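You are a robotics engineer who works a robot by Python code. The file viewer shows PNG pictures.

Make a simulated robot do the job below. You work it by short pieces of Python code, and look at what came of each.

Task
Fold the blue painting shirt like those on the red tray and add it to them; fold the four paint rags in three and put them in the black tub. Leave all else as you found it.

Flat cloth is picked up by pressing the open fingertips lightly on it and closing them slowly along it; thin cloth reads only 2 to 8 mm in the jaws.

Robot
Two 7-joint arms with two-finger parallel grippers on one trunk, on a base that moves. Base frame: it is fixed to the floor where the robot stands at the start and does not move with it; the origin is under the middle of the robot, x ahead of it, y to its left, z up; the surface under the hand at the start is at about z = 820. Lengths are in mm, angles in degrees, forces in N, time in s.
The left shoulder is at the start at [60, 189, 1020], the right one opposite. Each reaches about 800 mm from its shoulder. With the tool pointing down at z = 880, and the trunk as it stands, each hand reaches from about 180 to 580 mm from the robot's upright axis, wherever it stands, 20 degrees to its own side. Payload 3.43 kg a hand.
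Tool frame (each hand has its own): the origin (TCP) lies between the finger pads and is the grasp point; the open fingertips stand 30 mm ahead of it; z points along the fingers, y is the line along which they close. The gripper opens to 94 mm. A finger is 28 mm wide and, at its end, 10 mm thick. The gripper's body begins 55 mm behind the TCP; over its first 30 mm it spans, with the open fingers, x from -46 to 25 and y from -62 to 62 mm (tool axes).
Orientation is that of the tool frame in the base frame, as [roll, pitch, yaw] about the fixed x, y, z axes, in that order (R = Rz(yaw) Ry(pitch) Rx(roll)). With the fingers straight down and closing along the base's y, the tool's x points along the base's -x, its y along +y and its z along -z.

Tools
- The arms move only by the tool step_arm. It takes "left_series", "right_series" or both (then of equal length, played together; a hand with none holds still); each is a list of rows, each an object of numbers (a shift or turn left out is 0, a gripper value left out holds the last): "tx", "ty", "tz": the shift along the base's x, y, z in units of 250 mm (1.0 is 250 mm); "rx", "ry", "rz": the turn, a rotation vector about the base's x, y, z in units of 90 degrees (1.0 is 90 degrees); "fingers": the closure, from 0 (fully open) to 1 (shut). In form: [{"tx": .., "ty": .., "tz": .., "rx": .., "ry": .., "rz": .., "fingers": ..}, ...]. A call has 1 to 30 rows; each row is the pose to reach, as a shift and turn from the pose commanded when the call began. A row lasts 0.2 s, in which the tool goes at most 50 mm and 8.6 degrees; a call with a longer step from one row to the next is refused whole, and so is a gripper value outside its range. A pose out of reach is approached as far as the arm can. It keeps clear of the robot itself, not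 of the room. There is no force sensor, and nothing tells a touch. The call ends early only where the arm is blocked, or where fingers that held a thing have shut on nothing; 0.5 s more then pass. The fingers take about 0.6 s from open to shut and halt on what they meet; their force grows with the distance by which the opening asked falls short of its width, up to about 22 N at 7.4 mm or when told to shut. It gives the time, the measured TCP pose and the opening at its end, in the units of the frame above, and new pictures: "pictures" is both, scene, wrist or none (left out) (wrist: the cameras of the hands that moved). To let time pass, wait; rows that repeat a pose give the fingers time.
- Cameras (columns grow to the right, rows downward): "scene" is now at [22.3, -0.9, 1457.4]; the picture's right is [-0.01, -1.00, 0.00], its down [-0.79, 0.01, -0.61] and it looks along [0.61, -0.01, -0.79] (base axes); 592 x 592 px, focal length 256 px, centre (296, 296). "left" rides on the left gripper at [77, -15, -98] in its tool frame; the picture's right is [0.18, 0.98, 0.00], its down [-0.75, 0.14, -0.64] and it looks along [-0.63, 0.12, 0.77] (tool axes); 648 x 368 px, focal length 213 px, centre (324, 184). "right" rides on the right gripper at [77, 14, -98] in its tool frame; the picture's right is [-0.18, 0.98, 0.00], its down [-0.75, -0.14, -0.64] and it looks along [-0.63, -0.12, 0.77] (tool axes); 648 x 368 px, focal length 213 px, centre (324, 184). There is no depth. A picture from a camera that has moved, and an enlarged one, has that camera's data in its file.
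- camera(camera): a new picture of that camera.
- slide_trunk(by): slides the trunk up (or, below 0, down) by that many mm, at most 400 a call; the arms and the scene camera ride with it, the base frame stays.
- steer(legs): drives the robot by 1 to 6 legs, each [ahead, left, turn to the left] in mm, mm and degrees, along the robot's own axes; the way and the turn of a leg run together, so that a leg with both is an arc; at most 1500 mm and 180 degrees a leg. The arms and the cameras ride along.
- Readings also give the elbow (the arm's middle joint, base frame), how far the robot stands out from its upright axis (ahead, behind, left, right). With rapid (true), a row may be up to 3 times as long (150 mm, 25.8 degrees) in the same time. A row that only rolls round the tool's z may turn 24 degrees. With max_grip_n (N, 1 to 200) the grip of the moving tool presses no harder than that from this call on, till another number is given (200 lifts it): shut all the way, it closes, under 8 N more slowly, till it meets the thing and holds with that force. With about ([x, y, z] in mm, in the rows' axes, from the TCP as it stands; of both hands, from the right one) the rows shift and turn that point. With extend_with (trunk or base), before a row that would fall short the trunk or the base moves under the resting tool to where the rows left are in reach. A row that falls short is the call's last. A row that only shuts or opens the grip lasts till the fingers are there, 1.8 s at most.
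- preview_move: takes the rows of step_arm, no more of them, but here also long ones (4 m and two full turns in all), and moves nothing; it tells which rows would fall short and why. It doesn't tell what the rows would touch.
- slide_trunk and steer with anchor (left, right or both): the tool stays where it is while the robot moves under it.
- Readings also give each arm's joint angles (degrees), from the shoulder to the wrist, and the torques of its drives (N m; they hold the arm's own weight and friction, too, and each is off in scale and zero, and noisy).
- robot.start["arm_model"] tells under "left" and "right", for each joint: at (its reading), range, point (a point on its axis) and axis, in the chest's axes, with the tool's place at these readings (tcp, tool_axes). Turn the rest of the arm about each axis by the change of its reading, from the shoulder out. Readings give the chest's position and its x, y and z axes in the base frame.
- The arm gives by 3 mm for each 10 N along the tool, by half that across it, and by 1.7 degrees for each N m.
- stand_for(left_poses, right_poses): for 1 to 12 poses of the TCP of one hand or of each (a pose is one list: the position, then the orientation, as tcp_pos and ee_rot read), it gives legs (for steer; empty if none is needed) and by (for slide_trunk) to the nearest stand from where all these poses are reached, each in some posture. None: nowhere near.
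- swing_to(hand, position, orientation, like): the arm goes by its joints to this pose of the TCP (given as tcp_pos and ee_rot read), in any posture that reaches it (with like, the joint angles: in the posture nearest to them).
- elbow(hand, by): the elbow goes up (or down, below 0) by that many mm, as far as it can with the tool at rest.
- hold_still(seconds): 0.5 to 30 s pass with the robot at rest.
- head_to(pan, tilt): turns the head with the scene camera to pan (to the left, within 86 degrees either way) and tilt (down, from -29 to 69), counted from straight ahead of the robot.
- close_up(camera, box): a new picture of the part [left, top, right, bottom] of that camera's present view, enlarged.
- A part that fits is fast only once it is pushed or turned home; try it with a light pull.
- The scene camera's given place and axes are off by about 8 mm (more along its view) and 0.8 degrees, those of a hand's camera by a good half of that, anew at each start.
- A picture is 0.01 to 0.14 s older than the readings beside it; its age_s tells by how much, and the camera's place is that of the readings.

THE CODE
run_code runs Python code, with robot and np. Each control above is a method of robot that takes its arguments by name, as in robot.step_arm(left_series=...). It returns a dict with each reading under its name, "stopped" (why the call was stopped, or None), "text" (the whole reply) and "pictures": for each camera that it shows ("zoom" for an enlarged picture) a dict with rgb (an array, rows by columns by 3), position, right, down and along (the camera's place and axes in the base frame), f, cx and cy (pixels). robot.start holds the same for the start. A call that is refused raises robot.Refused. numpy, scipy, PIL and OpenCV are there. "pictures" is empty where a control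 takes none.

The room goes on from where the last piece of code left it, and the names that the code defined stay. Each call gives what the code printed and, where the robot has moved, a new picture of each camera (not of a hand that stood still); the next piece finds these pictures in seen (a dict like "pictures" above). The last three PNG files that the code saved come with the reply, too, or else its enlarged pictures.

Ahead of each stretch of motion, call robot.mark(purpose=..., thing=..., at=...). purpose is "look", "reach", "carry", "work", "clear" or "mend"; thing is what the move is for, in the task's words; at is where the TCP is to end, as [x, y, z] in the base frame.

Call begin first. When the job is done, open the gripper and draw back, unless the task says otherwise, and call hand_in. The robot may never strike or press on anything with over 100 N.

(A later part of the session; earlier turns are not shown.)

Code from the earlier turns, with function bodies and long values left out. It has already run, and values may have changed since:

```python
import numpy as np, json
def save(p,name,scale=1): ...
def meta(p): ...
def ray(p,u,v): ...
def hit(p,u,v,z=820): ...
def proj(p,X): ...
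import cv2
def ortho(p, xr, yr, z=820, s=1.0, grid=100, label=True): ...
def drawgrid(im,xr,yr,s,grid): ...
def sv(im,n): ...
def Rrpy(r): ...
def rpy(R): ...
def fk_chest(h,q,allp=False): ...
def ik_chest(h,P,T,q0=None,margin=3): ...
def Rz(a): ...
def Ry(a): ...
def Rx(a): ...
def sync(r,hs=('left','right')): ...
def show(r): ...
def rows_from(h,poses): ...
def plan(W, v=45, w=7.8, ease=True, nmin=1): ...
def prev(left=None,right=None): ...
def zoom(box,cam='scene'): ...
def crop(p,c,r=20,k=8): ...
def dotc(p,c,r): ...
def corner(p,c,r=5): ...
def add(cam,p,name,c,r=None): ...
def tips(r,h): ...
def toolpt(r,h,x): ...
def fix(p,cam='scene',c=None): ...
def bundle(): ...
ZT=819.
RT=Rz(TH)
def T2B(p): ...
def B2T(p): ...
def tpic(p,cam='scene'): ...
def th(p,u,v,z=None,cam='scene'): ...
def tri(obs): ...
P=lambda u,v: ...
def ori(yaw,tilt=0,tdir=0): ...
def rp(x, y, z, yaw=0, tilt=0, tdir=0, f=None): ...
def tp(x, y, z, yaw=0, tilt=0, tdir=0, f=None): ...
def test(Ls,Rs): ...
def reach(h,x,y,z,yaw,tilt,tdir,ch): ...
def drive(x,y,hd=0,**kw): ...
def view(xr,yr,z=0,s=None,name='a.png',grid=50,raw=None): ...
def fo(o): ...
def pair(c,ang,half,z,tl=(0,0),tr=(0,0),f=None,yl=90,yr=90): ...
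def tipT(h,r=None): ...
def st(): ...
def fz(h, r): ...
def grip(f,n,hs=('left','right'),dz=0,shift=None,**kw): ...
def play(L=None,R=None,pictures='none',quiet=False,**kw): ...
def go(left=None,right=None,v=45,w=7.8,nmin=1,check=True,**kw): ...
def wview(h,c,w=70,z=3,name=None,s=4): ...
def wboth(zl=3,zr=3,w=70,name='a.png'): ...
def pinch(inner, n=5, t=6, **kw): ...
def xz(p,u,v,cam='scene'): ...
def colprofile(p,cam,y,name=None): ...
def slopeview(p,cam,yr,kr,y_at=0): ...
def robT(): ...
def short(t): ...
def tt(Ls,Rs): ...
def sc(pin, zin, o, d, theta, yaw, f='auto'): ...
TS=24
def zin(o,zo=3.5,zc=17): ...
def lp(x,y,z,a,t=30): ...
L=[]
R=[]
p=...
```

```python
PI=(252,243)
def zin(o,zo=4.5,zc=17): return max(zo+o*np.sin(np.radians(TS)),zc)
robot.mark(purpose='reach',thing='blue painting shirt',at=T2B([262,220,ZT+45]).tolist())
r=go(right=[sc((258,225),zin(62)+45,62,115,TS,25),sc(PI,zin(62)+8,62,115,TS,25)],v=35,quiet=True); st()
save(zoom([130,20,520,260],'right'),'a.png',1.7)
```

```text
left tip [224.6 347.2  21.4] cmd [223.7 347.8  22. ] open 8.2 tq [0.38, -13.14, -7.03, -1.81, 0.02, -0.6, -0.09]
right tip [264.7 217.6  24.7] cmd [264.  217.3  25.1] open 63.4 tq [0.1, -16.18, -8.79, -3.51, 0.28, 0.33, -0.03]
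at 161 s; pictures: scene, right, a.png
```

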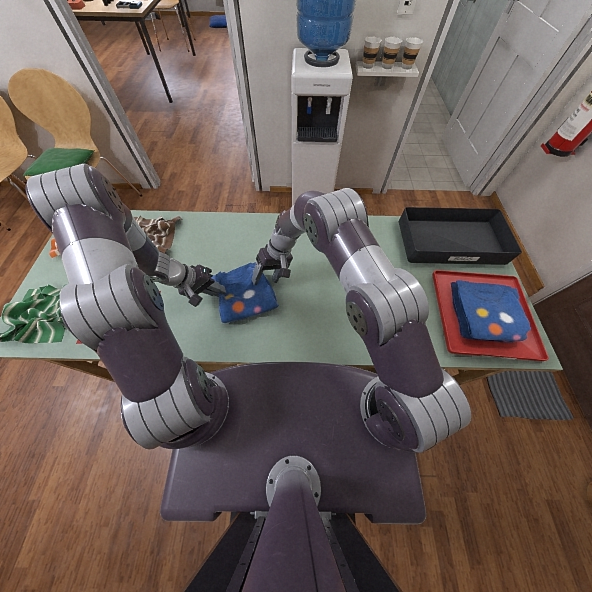

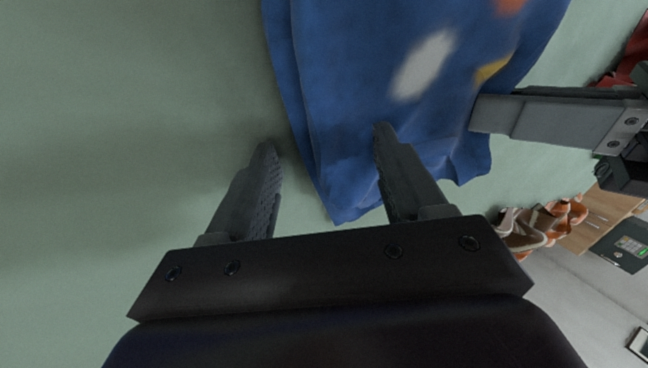

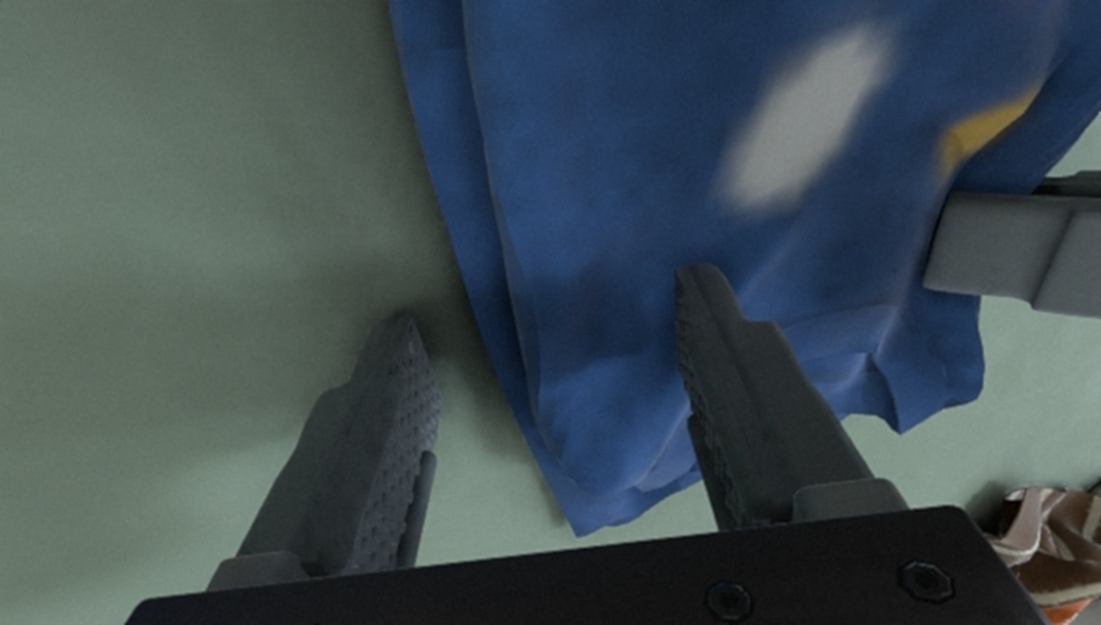

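```python
robot.mark(purpose='carry',thing='blue painting shirt',at=T2B([258,235,ZT+42]).tolist())
r=play(R=[sc(PI,zin(62),62,115,TS,25)]+[sc(PI,zin(o),o,115,TS,25) for o in (55,47,39,31)]+[sc(PI,16,24,115,TS,25),sc(PI,16,18,115,TS,25),sc(PI,16,15,115,TS,25,f=1.0)],quiet=True); st()
save(zoom([130,20,520,260],'right'),'a.png',1.7)
Z=view((80,400),(60,440),z=20,name='b.png')
```

```text
left tip [224.9 347.3  21.7] cmd [223.7 347.8  22. ] open 8.2 tq [0.34, -13.99, -7.01, -1.63, 0.11, -0.55, -0.16]
right tip [255.5 236.6  13.1] cmd [254.9 236.8  12.9] open 8.6 tq [-1.04, -15.42, -7.7, -3.13, 0.46, 0.35, -0.02]
at 164 s; pictures: scene, right, a.png, b.png
```

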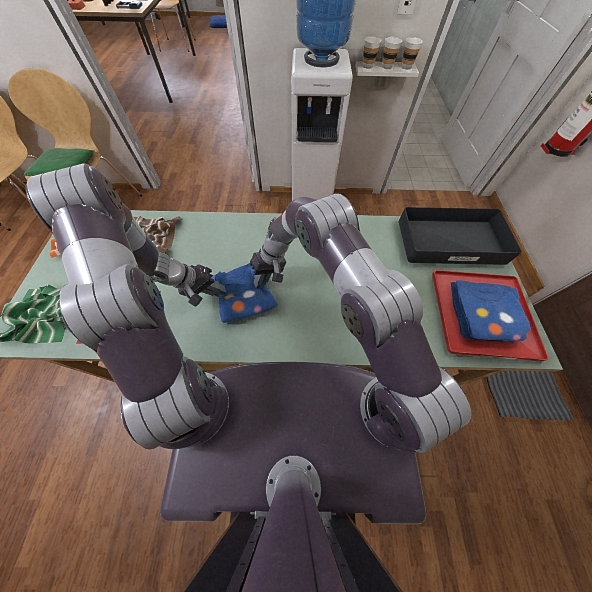

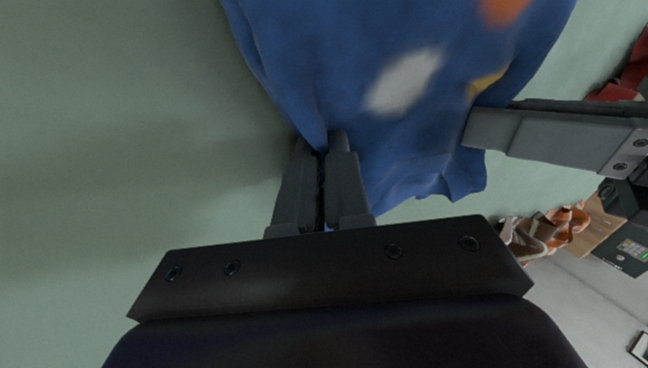

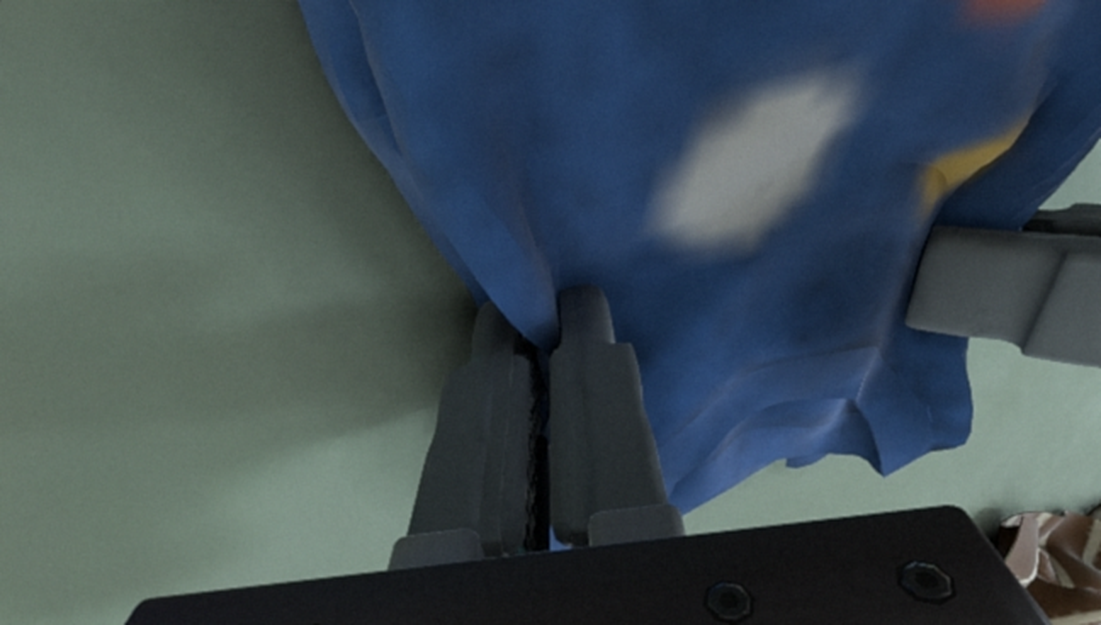

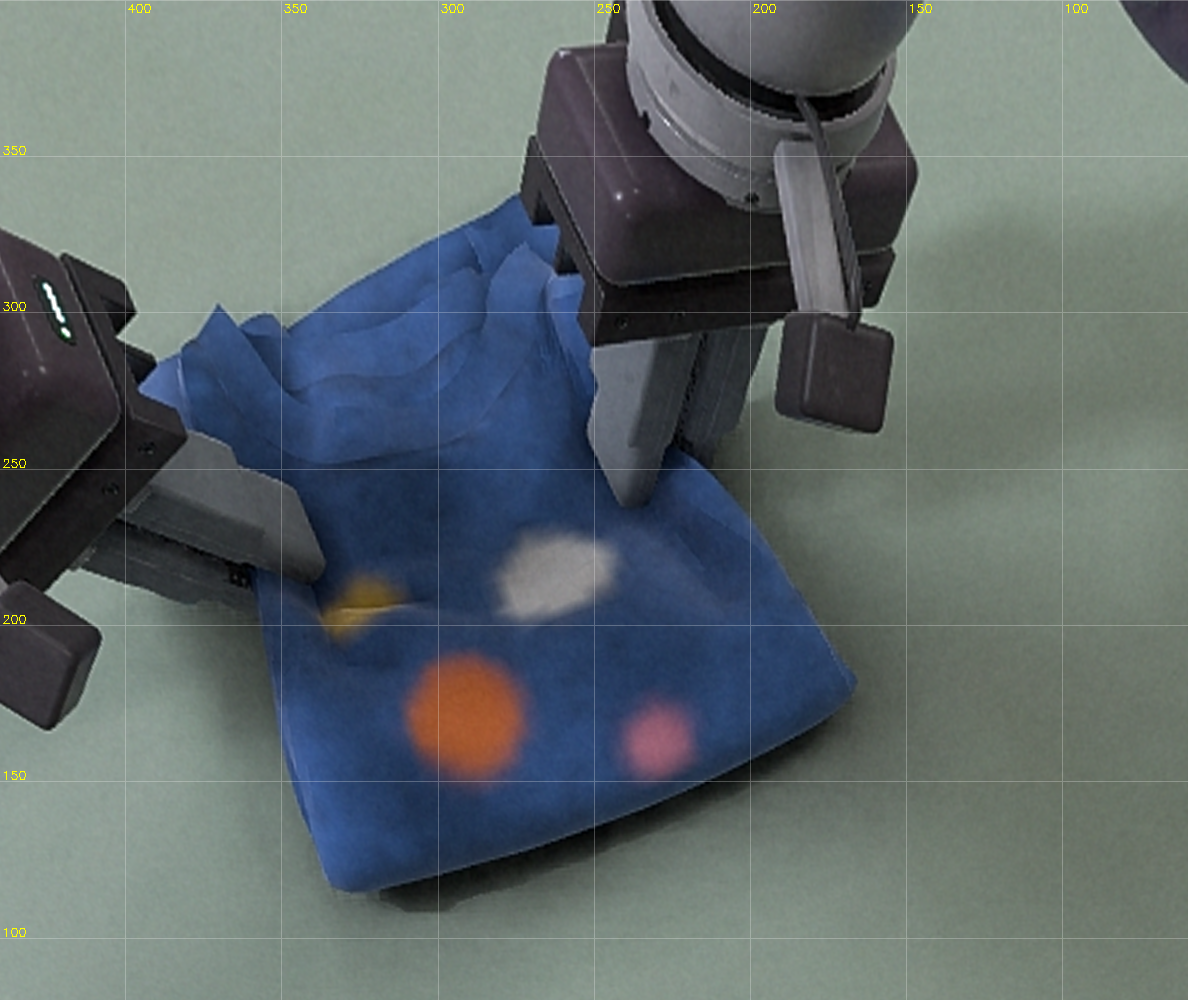

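```python
def pk(c,z,a,half=58.5,tl=28,tr=28,f=None,dx=0):
    # a: packet turn (0 = collar straight away); grips on its left and right edges
    l=np.array(c)+Rz(a)[:2,:2]@np.array([6+dx,half]); r_=np.array(c)+Rz(a)[:2,:2]@np.array([-6+dx,-half])
    return tp(l[0],l[1],z,a,tl,a-90,f),tp(r_[0],r_[1],z,a,tr,a+90,f)
path=[pk((240,292),35,22,57.5,30,25),pk((232,270),100,16,58.5,30,28),pk((205,140),140,2,59,30,30),pk((194,56),140,-3.5,59,30,30)]
robot.mark(purpose='carry',thing='blue painting shirt',at=T2B([176,-430,ZT+105]).tolist())
r=go(left=[p[0] for p in path],right=[p[1] for p in path],v=28,w=6); st()
save(zoom([265,225,405,365]),'a.png',1.6)
```

```text
t 167.9 stop None | base [155.5, 79.6, -9.7] chest z 1144.8
  left [563.8, 35.0, 985.1] [-149.8, 0.0, 166.9] open 8.2 q [-9.9, 31.3, 4.2, 118.0, -123.8, -36.9, 137.4]
  right [517.9, -106.5, 984.8] [150.1, 0.0, 166.9] open 5.0 q [6.3, 15.6, 25.6, 114.1, 52.2, 39.0, -48.5]
left tip [205.  114.5 140.2] cmd [203.6 114.5 140. ] open 8.2 tq [0.15, -12.3, -7.52, -3.13, 0.16, -0.48, -0.11]
right tip [185.4  -2.7 139.8] cmd [184.4  -2.5 140. ] open 5.0 tq [-0.07, -9.99, -6.54, -2.48, 0.37, 0.47, -0.01]
at 169 s; pictures: scene, right, left, a.png
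```

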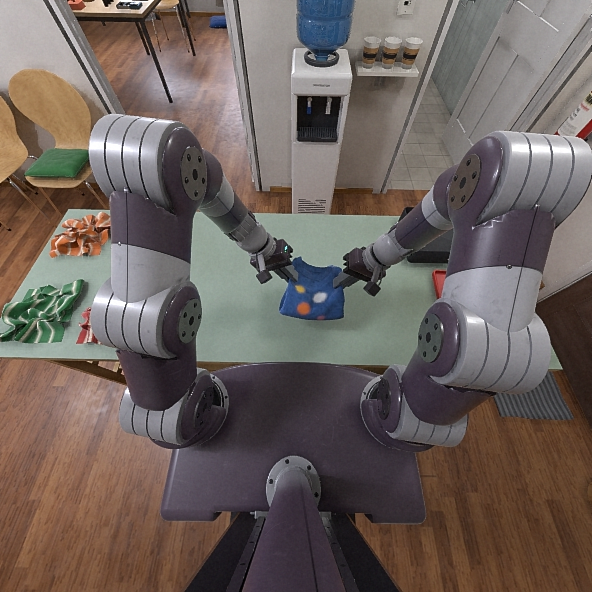

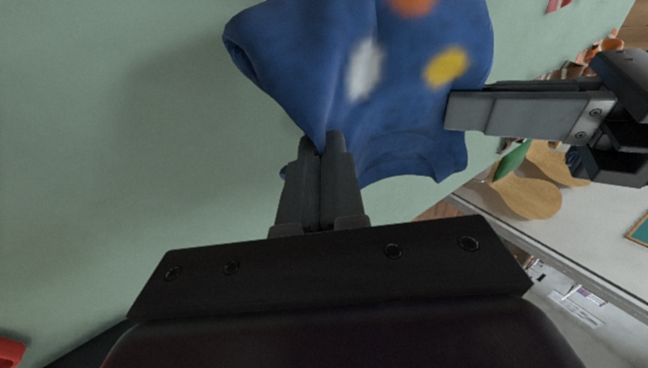

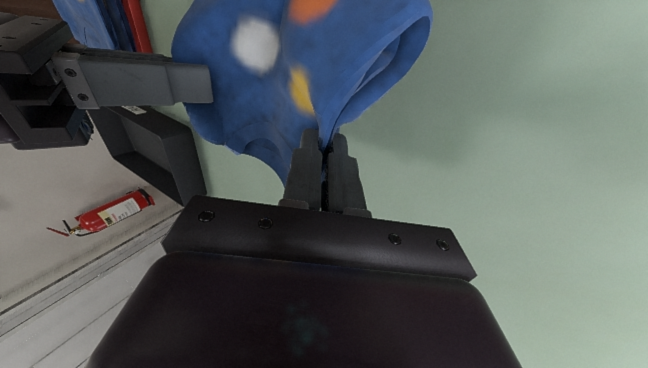

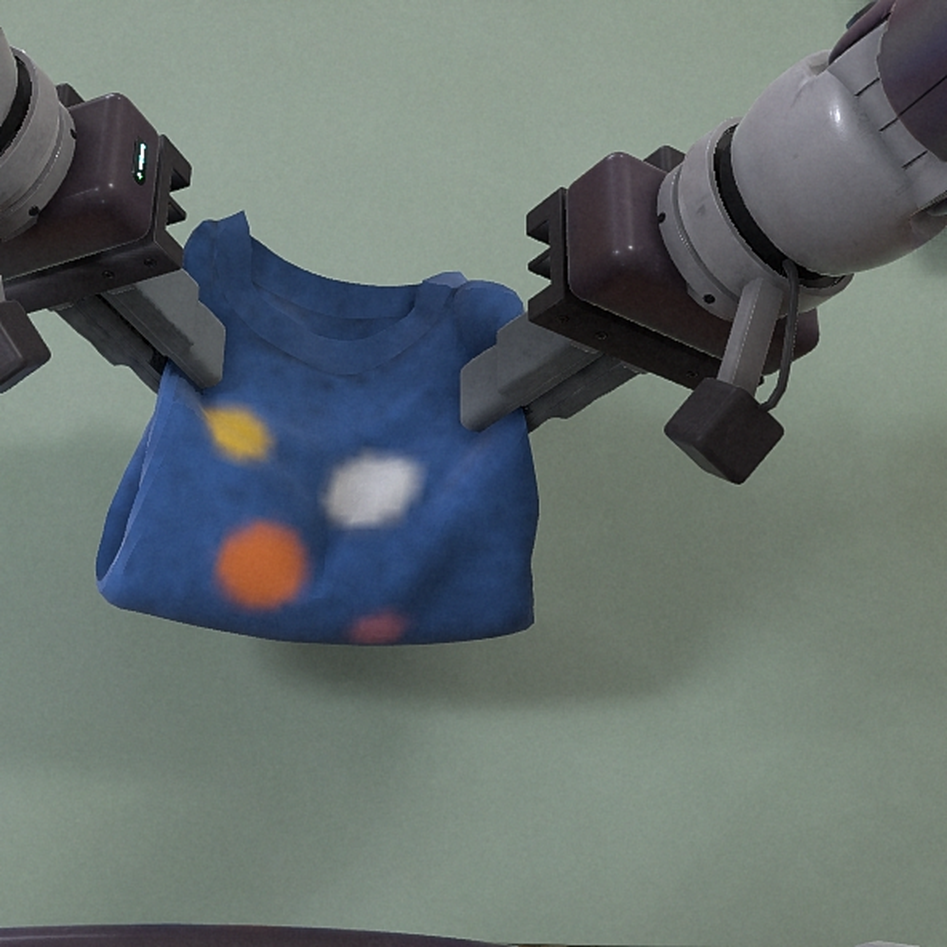

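```python
def bright(p,name,k=1.6,s=1.8):
    im=np.clip(p['rgb'].astype(float)*k,0,255).astype(np.uint8); sv(cv2.resize(im,None,fx=s,fy=s,interpolation=cv2.INTER_CUBIC),name)
Zr1=zoom([190,0,520,220],'right'); bright(Zr1,'a.png')
Zl1=zoom([130,0,470,220],'left'); bright(Zl1,'b.png')
Sn=robot.camera(camera='scene')['pictures']['scene']; Ln=robot.camera(camera='left')['pictures']['left']; Rn=robot.camera(camera='right')['pictures']['right']
for n,a_,b_,c_ in (('yellow',(300,289),(300,88),(446,66)),('white',(320,297.5),(255,44),(364,70)),('foldR',(343.5,318),None,(224,35)),('foldL',(279.5,312),(428,5),None),('colL',(301,256.5),None,(439,183))):
    ob=[(tpic(Sn),a_)]+([(tpic(Ln,'left'),b_)] if b_ else [])+([(tpic(Rn,'right'),c_)] if c_ else [])
    X,e=tri(ob); print(n,(X-[0,0,ZT]).round(),e)
q=tpic(Rn,'right'); d=ray(q,282,173); print([ (q['position']+d*s-[0,0,ZT]).round() for s in (150,180,210,240,270)])
```

```text
yellow [165.  98. 147.] [array([ 0.3, -0.6]), array([ 1.7, -1.4]), array([ 0.1, -0.9])]
white [152.  44. 128.] [array([ 0. , -0.7]), array([ 0.8, -1.7]), array([-0.9, -0.9])]
foldR [113. -24.  80.] [array([-0.6, -0.5]), array([-3.7, -1.6])]
foldL [116. 150. 105.] [array([ 1.2, -0.5]), array([ 7.6, -2.6])]
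colL [268.  97. 157.] [array([ 0.3, -0.5]), array([-0.2, -1.7])]
[array([193., -33., 128.]), array([210., -30., 103.]), array([227., -27.,  78.]), array([243., -24.,  54.]), array([260., -21.,  29.])]
at 169 s; pictures: a.png, b.png
```

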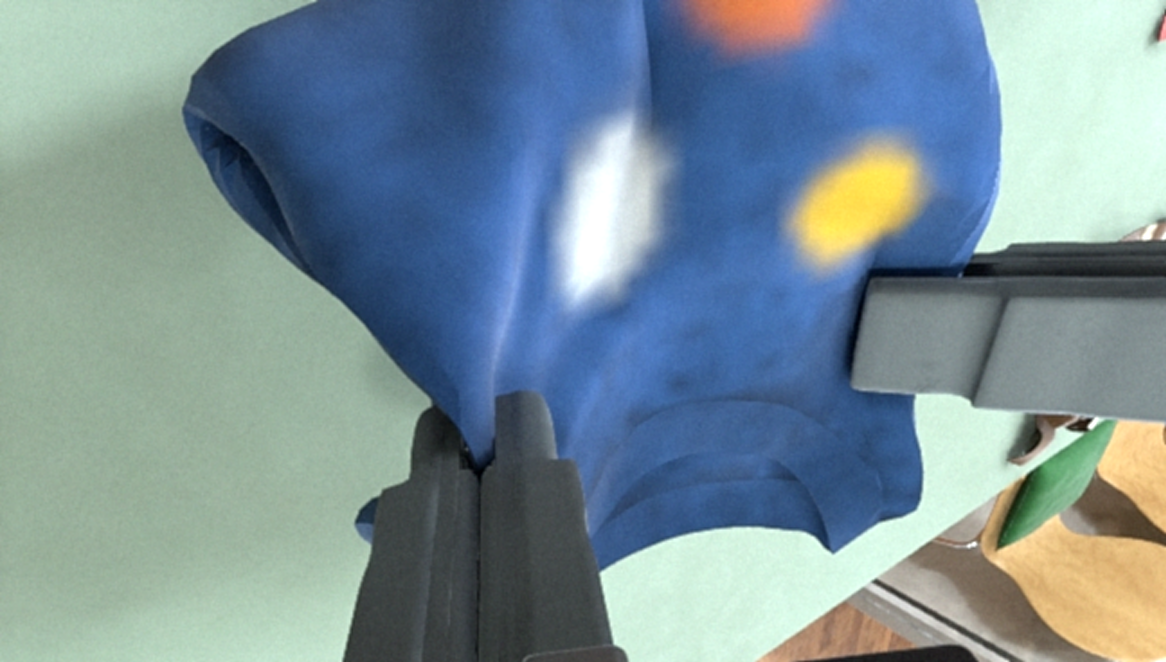

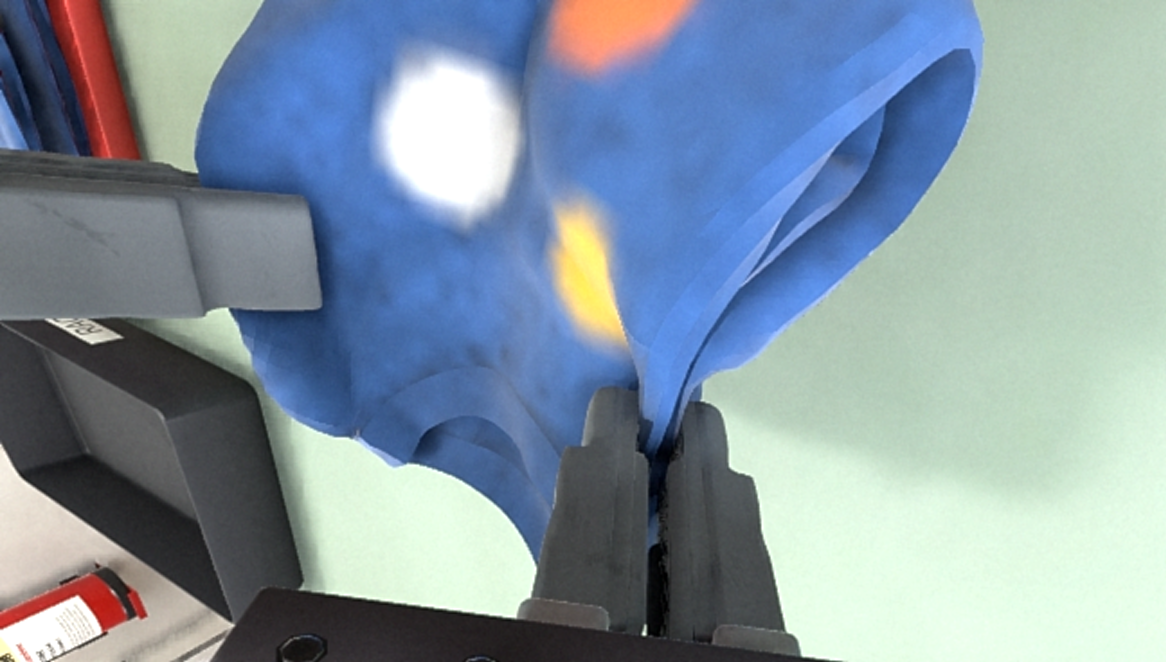

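```python
path=[pk((170,68),100,-3.5,58.5,30,28),pk((148,80),60,-3.5,58,30,26),pk((150,82),36,-3.5,58,30,24),pk((154,82),22,-3.5,58,30,24)]
robot.mark(purpose='mend',thing='blue painting shirt',at=path[-1][1][0].tolist())
r=go(left=[p[0] for p in path],right=[p[1] for p in path],v=22,w=6); st()
Z=view((10,300),(-80,240),z=15,name='a.png')
Zr1=zoom([190,0,520,220],'right'); bright(Zr1,'b.png',1.3)
```

```text
t 170.6 stop None | base [155.5, 79.6, -9.7] chest z 1144.9
  left [527.5, 66.9, 867.5] [-150.2, 0.0, 166.8] open 8.2 q [-6.8, 39.5, 21.9, 114.5, -93.8, -29.8, 98.2]
  right [482.9, -69.8, 868.6] [156.0, 0.1, 166.9] open 5.0 q [-2.8, 18.3, 50.4, 104.5, 81.2, 24.1, -73.6]
left tip [163.9 140.   22.5] cmd [163.5 139.5  22. ] open 8.2 tq [0.05, -12.45, -6.59, -0.93, -0.01, -0.57, -0.11]
right tip [144.6  24.8  22.2] cmd [144.5  24.5  22. ] open 5.0 tq [0.17, -9.08, -6.06, -1.4, 0.2, 0.39, -0.03]
at 171 s; pictures: scene, right, left, a.png, b.png
```

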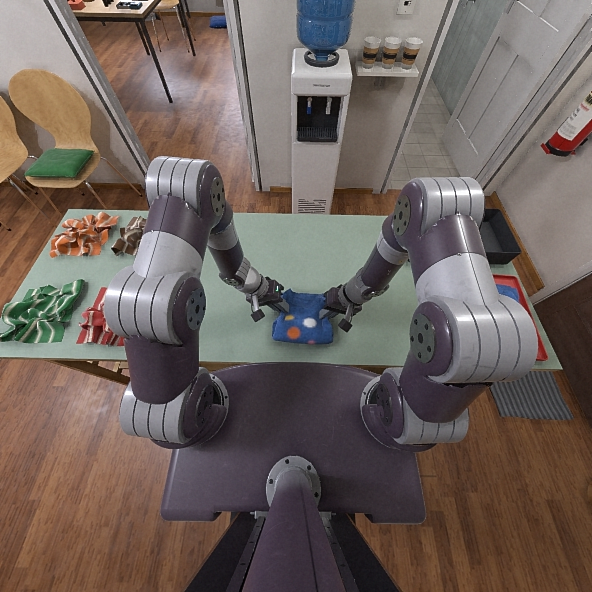

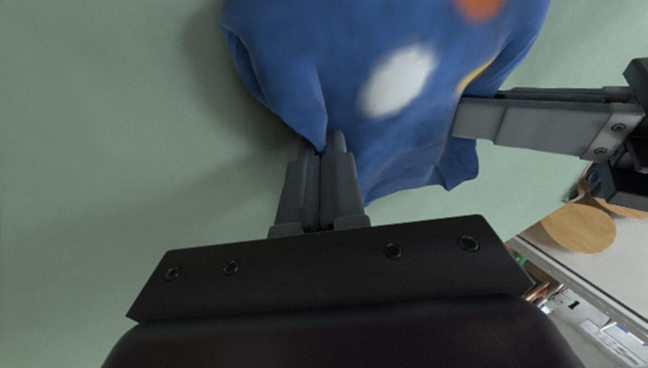

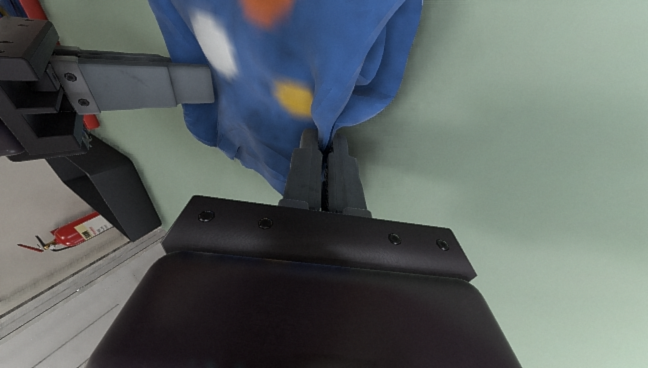

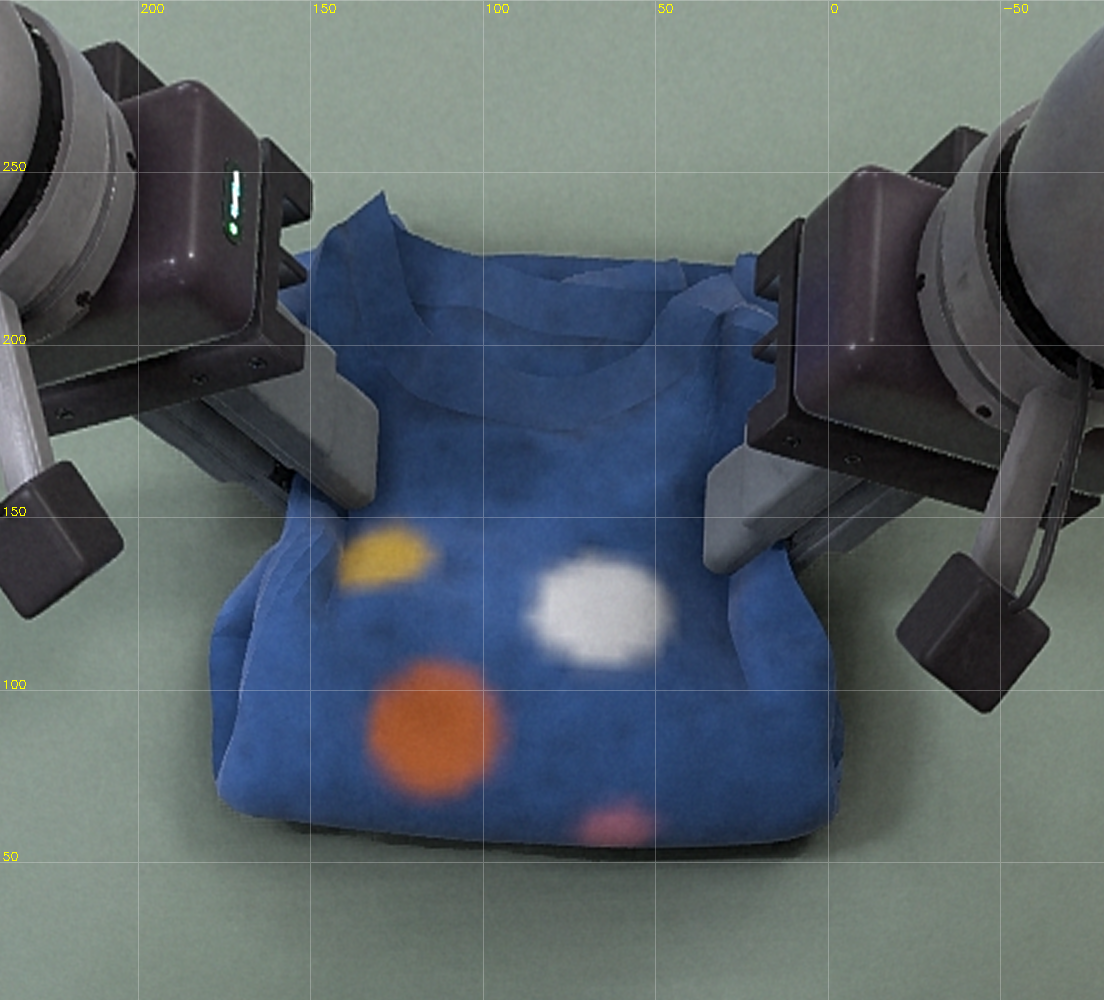

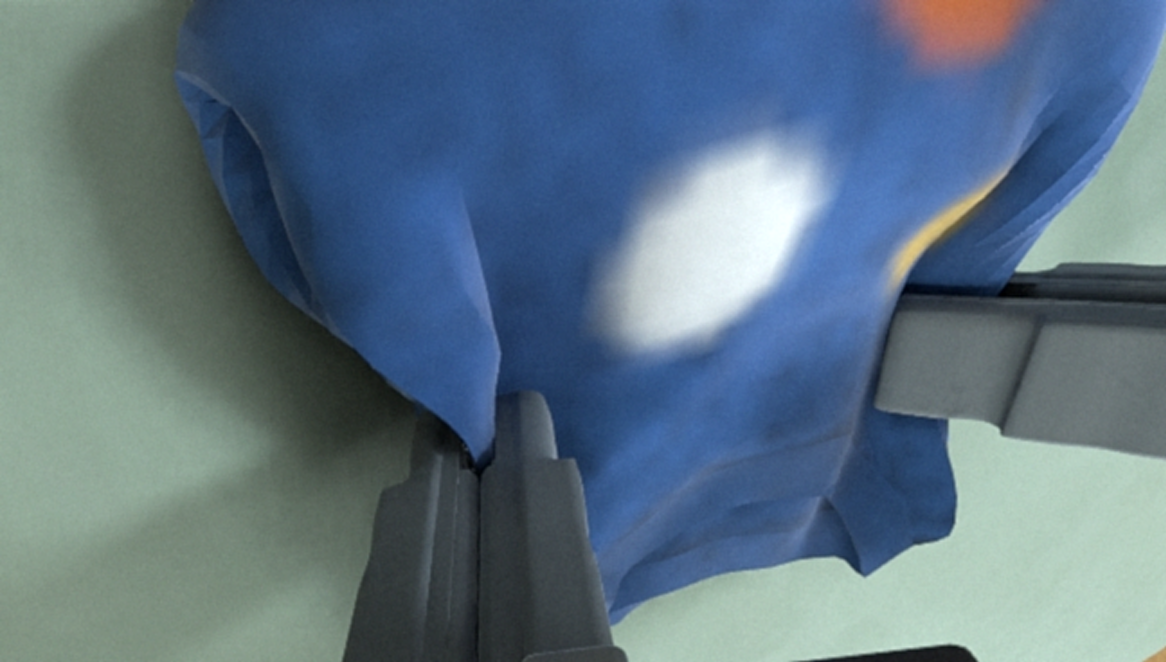

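```python
robot.mark(purpose='carry',thing='blue painting shirt',at=T2B([176,-430,ZT+105]).tolist())
path=[pk((168,80),50,-3.5,57.5,30,27),pk((200,58),160,-3.5,57.5,30,30)]
r=go(left=[p[0] for p in path],right=[p[1] for p in path],v=26,w=6); st()
assert r['right_opening']>3 and r['left_opening']>5
r=drive(-218,-440); st()
Z=view((0,340),(-680,-300),z=50,name='a.png',raw='b.png')
```

```text
t 172.9 stop None | base [155.5, 79.6, -9.7] chest z 1144.8
  left [569.0, 33.8, 1004.9] [-150.3, 0.2, 166.9] open 8.2 q [-10.0, 30.1, 1.5, 117.9, -128.2, -38.8, 142.9]
  right [524.4, -104.3, 1004.9] [150.2, 0.0, 166.6] open 5.0 q [5.6, 13.4, 24.5, 113.2, 48.9, 41.2, -43.0]
left tip [210.5 114.4 159.8] cmd [209.5 115.  160. ] open 8.2 tq [0.79, -11.72, -7.21, -3.66, 0.31, -0.55, -0.17]
right tip [191.5   0.5 159.9] cmd [190.5   1.  160. ] open 5.0 tq [0.21, -9.4, -6.81, -3.3, 0.44, 0.41, -0.05]
t 176.3 stop None | base [52.2, -444.9, -9.4] chest z 1144.7
  left [460.2, -488.6, 1004.4] [-150.2, 0.2, 167.0] open 8.2 q [-9.9, 30.2, 1.5, 117.9, -128.2, -38.8, 142.8]
  right [414.9, -626.8, 1004.6] [150.2, 0.1, 166.7] open 5.0 q [5.6, 13.3, 24.6, 113.3, 49.1, 41.2, -43.2]
table pose [-216.6 -429.5    0. ]
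left tip [ 191.3 -418.9  159.4] cmd [ 191.3 -418.9  159.4] open 8.2 tq [-0.12, -12.55, -7.57, -3.3, 0.33, -0.42, -0.11]
right tip [ 171.7 -533.   159.6] cmd [ 171.7 -533.   159.6] open 5.0 tq [0.71, -9.86, -6.75, -2.89, 0.28, 0.54, -0.01]
at 177 s; pictures: scene, right, left, a.png, b.png
```

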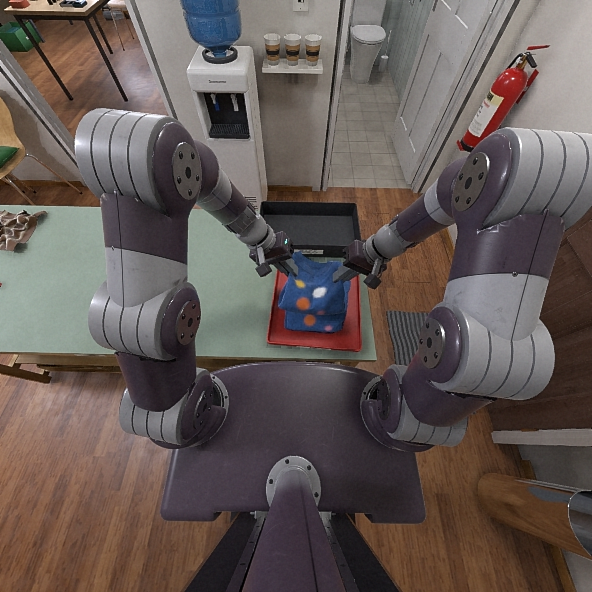

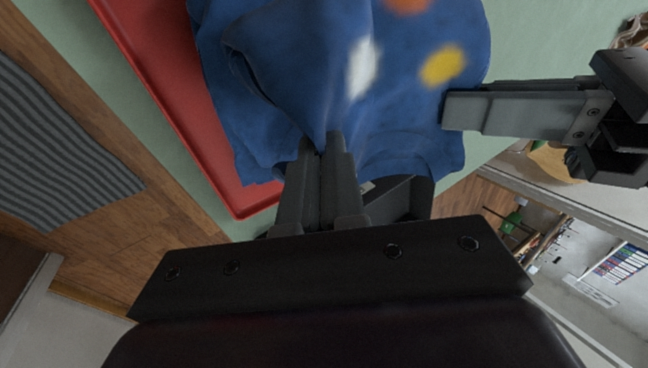

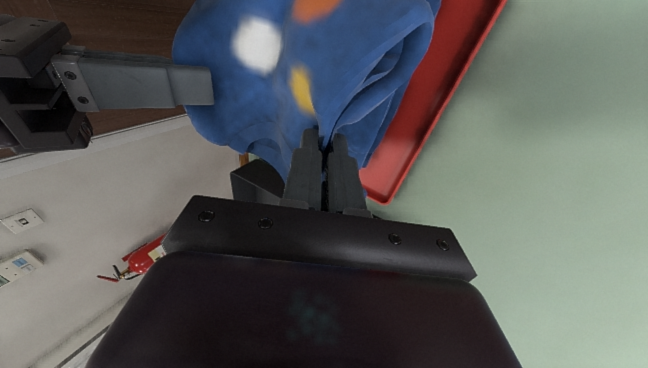

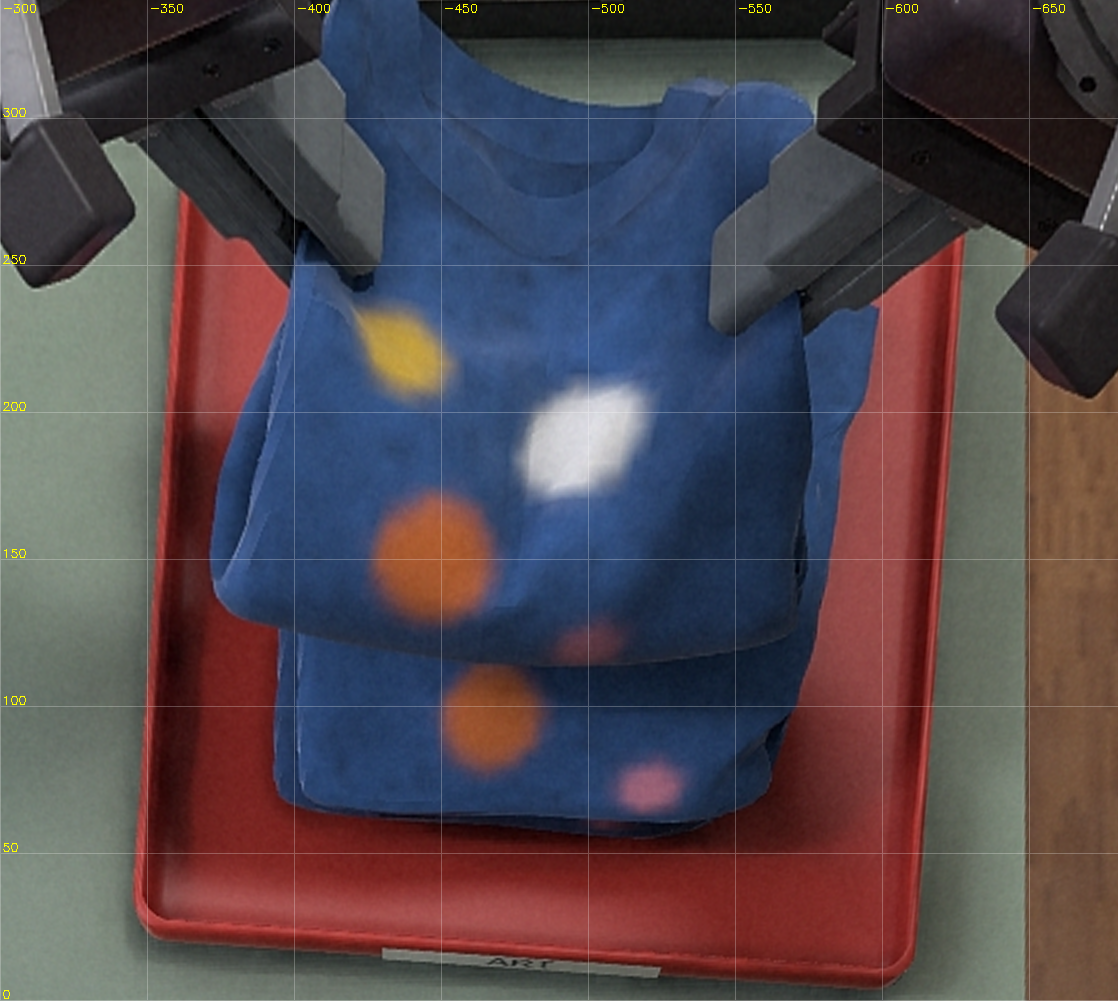

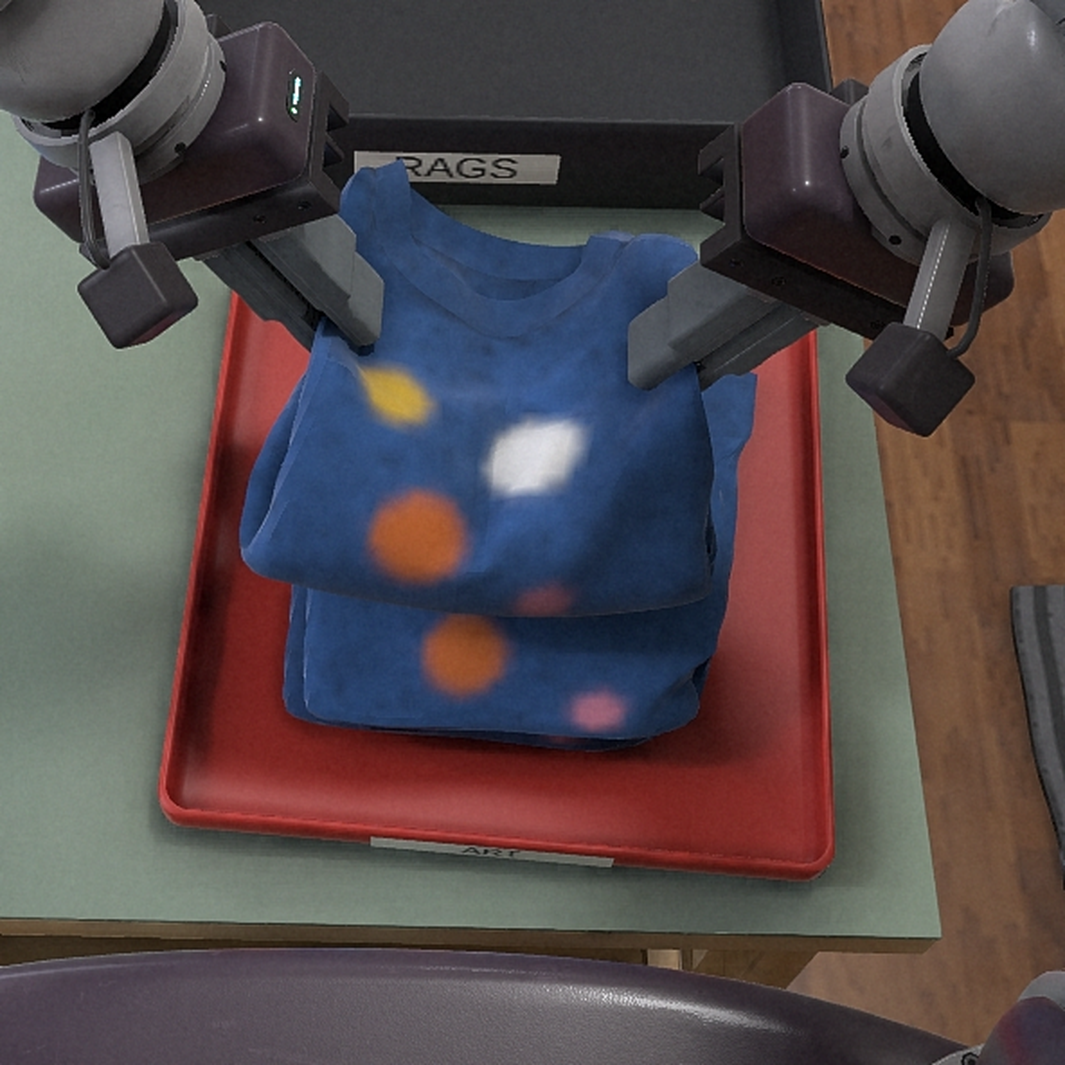

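```python
path=[pk((186,-486),135,-3.5,57.5,30,30),pk((172,-489),104,-3.5,57.5,30,28),pk((166,-489),84,-3.5,57.5,30,26),pk((172,-490),68,-3.5,57.5,30,26)]
robot.mark(purpose='carry',thing='blue painting shirt',at=path[-1][0][0].tolist())
r=go(left=[p[0] for p in path],right=[p[1] for p in path],v=18,w=6); st()
Z=view((0,340),(-680,-300),z=65,name='a.png',raw='b.png')
```

```text
t 178.7 stop None | base [52.2, -444.7, -9.4] chest z 1145.1
  left [447.5, -500.8, 915.9] [-149.8, -0.1, 166.8] open 8.6 q [-12.1, 39.7, 10.3, 113.8, -109.0, -31.7, 121.9]
  right [402.8, -638.1, 916.2] [153.7, -0.1, 167.0] open 5.3 q [6.0, 21.4, 35.3, 107.7, 59.3, 31.0, -58.2]
left tip [ 180.7 -433.2   71. ] cmd [ 181.5 -433.    68. ] open 8.6 tq [0.38, -9.64, -5.32, -1.52, -0.16, 0.15, -0.12]
right tip [ 161.5 -547.8   70.3] cmd [ 162.5 -547.    68. ] open 5.3 tq [0.43, -8.52, -5.26, -1.87, 0.02, -0.36, -0.08]
at 179 s; pictures: scene, right, left, a.png, b.png
```

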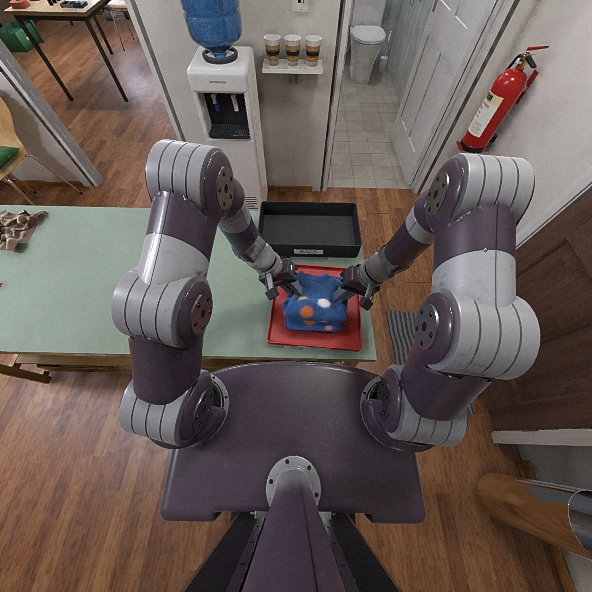

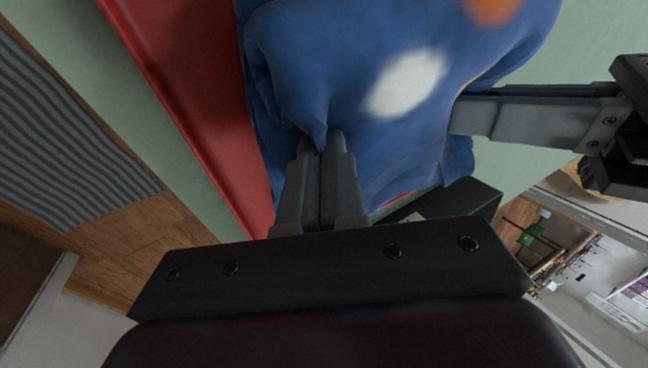

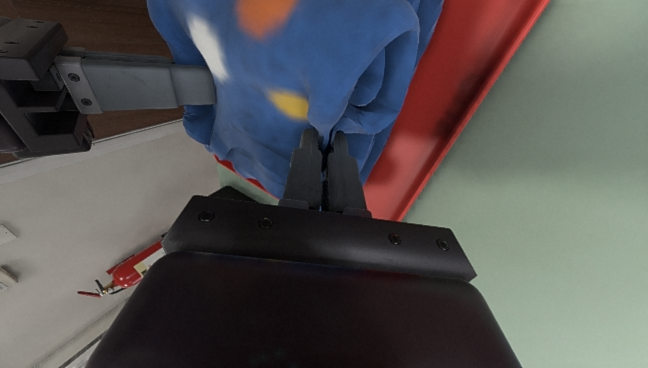

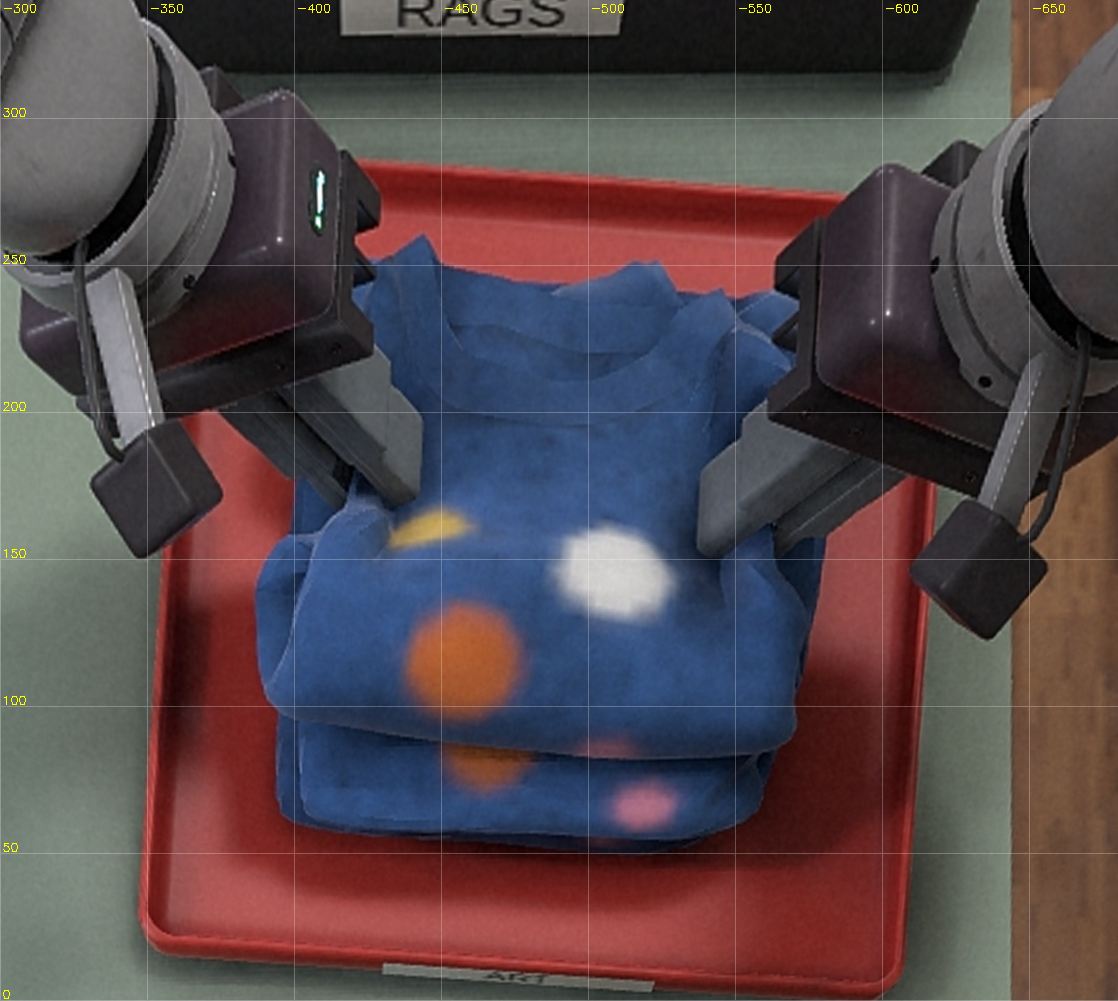

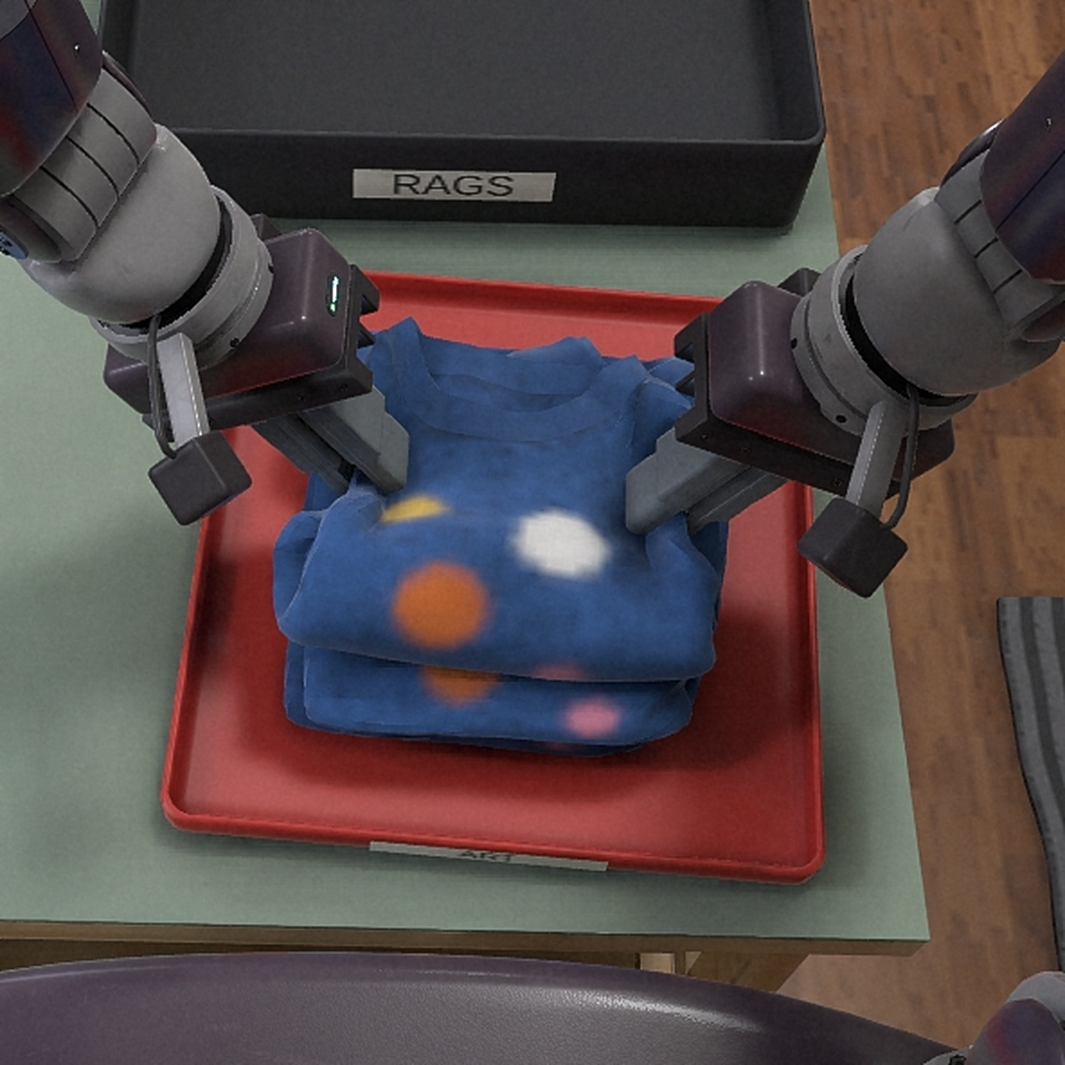

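```python
def pkp(c,z,p,a=-3.5,half=57.5,tl=30,tr=27,f=None):
    out=[]
    for P,R,ff in pk(c,z,a,half,tl,tr,f):
        tip=P+30*R[:,2]; R2=RT@Rz(a)@Ry(p)@Rz(-a)@RT.T@R; out.append((tip-30*R2[:,2],R2,ff))
    return out
robot.mark(purpose='mend',thing='blue painting shirt',at=T2B([174,-490,ZT+103]).tolist())
path=[pkp((171,-490),88,10),pkp((166,-490),108,24)]
r=go(left=[p[0] for p in path],right=[p[1] for p in path],v=14,w=6); st()
Z=view((0,340),(-680,-300),z=85,name='a.png',raw='b.png')
```

```text
t 180.8 stop None | base [52.2, -444.8, -9.4] chest z 1148.5
  left [451.8, -502.5, 950.8] [-150.2, -23.9, 166.9] open 8.2 q [-10.8, 46.8, 4.2, 98.5, -140.2, -57.3, 163.8]
  right [407.6, -640.4, 951.4] [153.1, -24.0, 166.7] open 5.0 q [5.9, 39.7, 9.3, 105.3, 32.3, 55.1, -22.2]
left tip [ 174.8 -433.4  108. ] cmd [ 175.5 -433.   108. ] open 8.2 tq [0.37, -15.12, -8.06, -2.59, 0.44, -0.73, -0.06]
right tip [ 155.9 -548.3  108. ] cmd [ 156.5 -547.   108. ] open 5.0 tq [0.37, -13.32, -6.76, -2.19, 0.3, 0.7, 0.01]
at 181 s; pictures: scene, right, left, a.png, b.png
```

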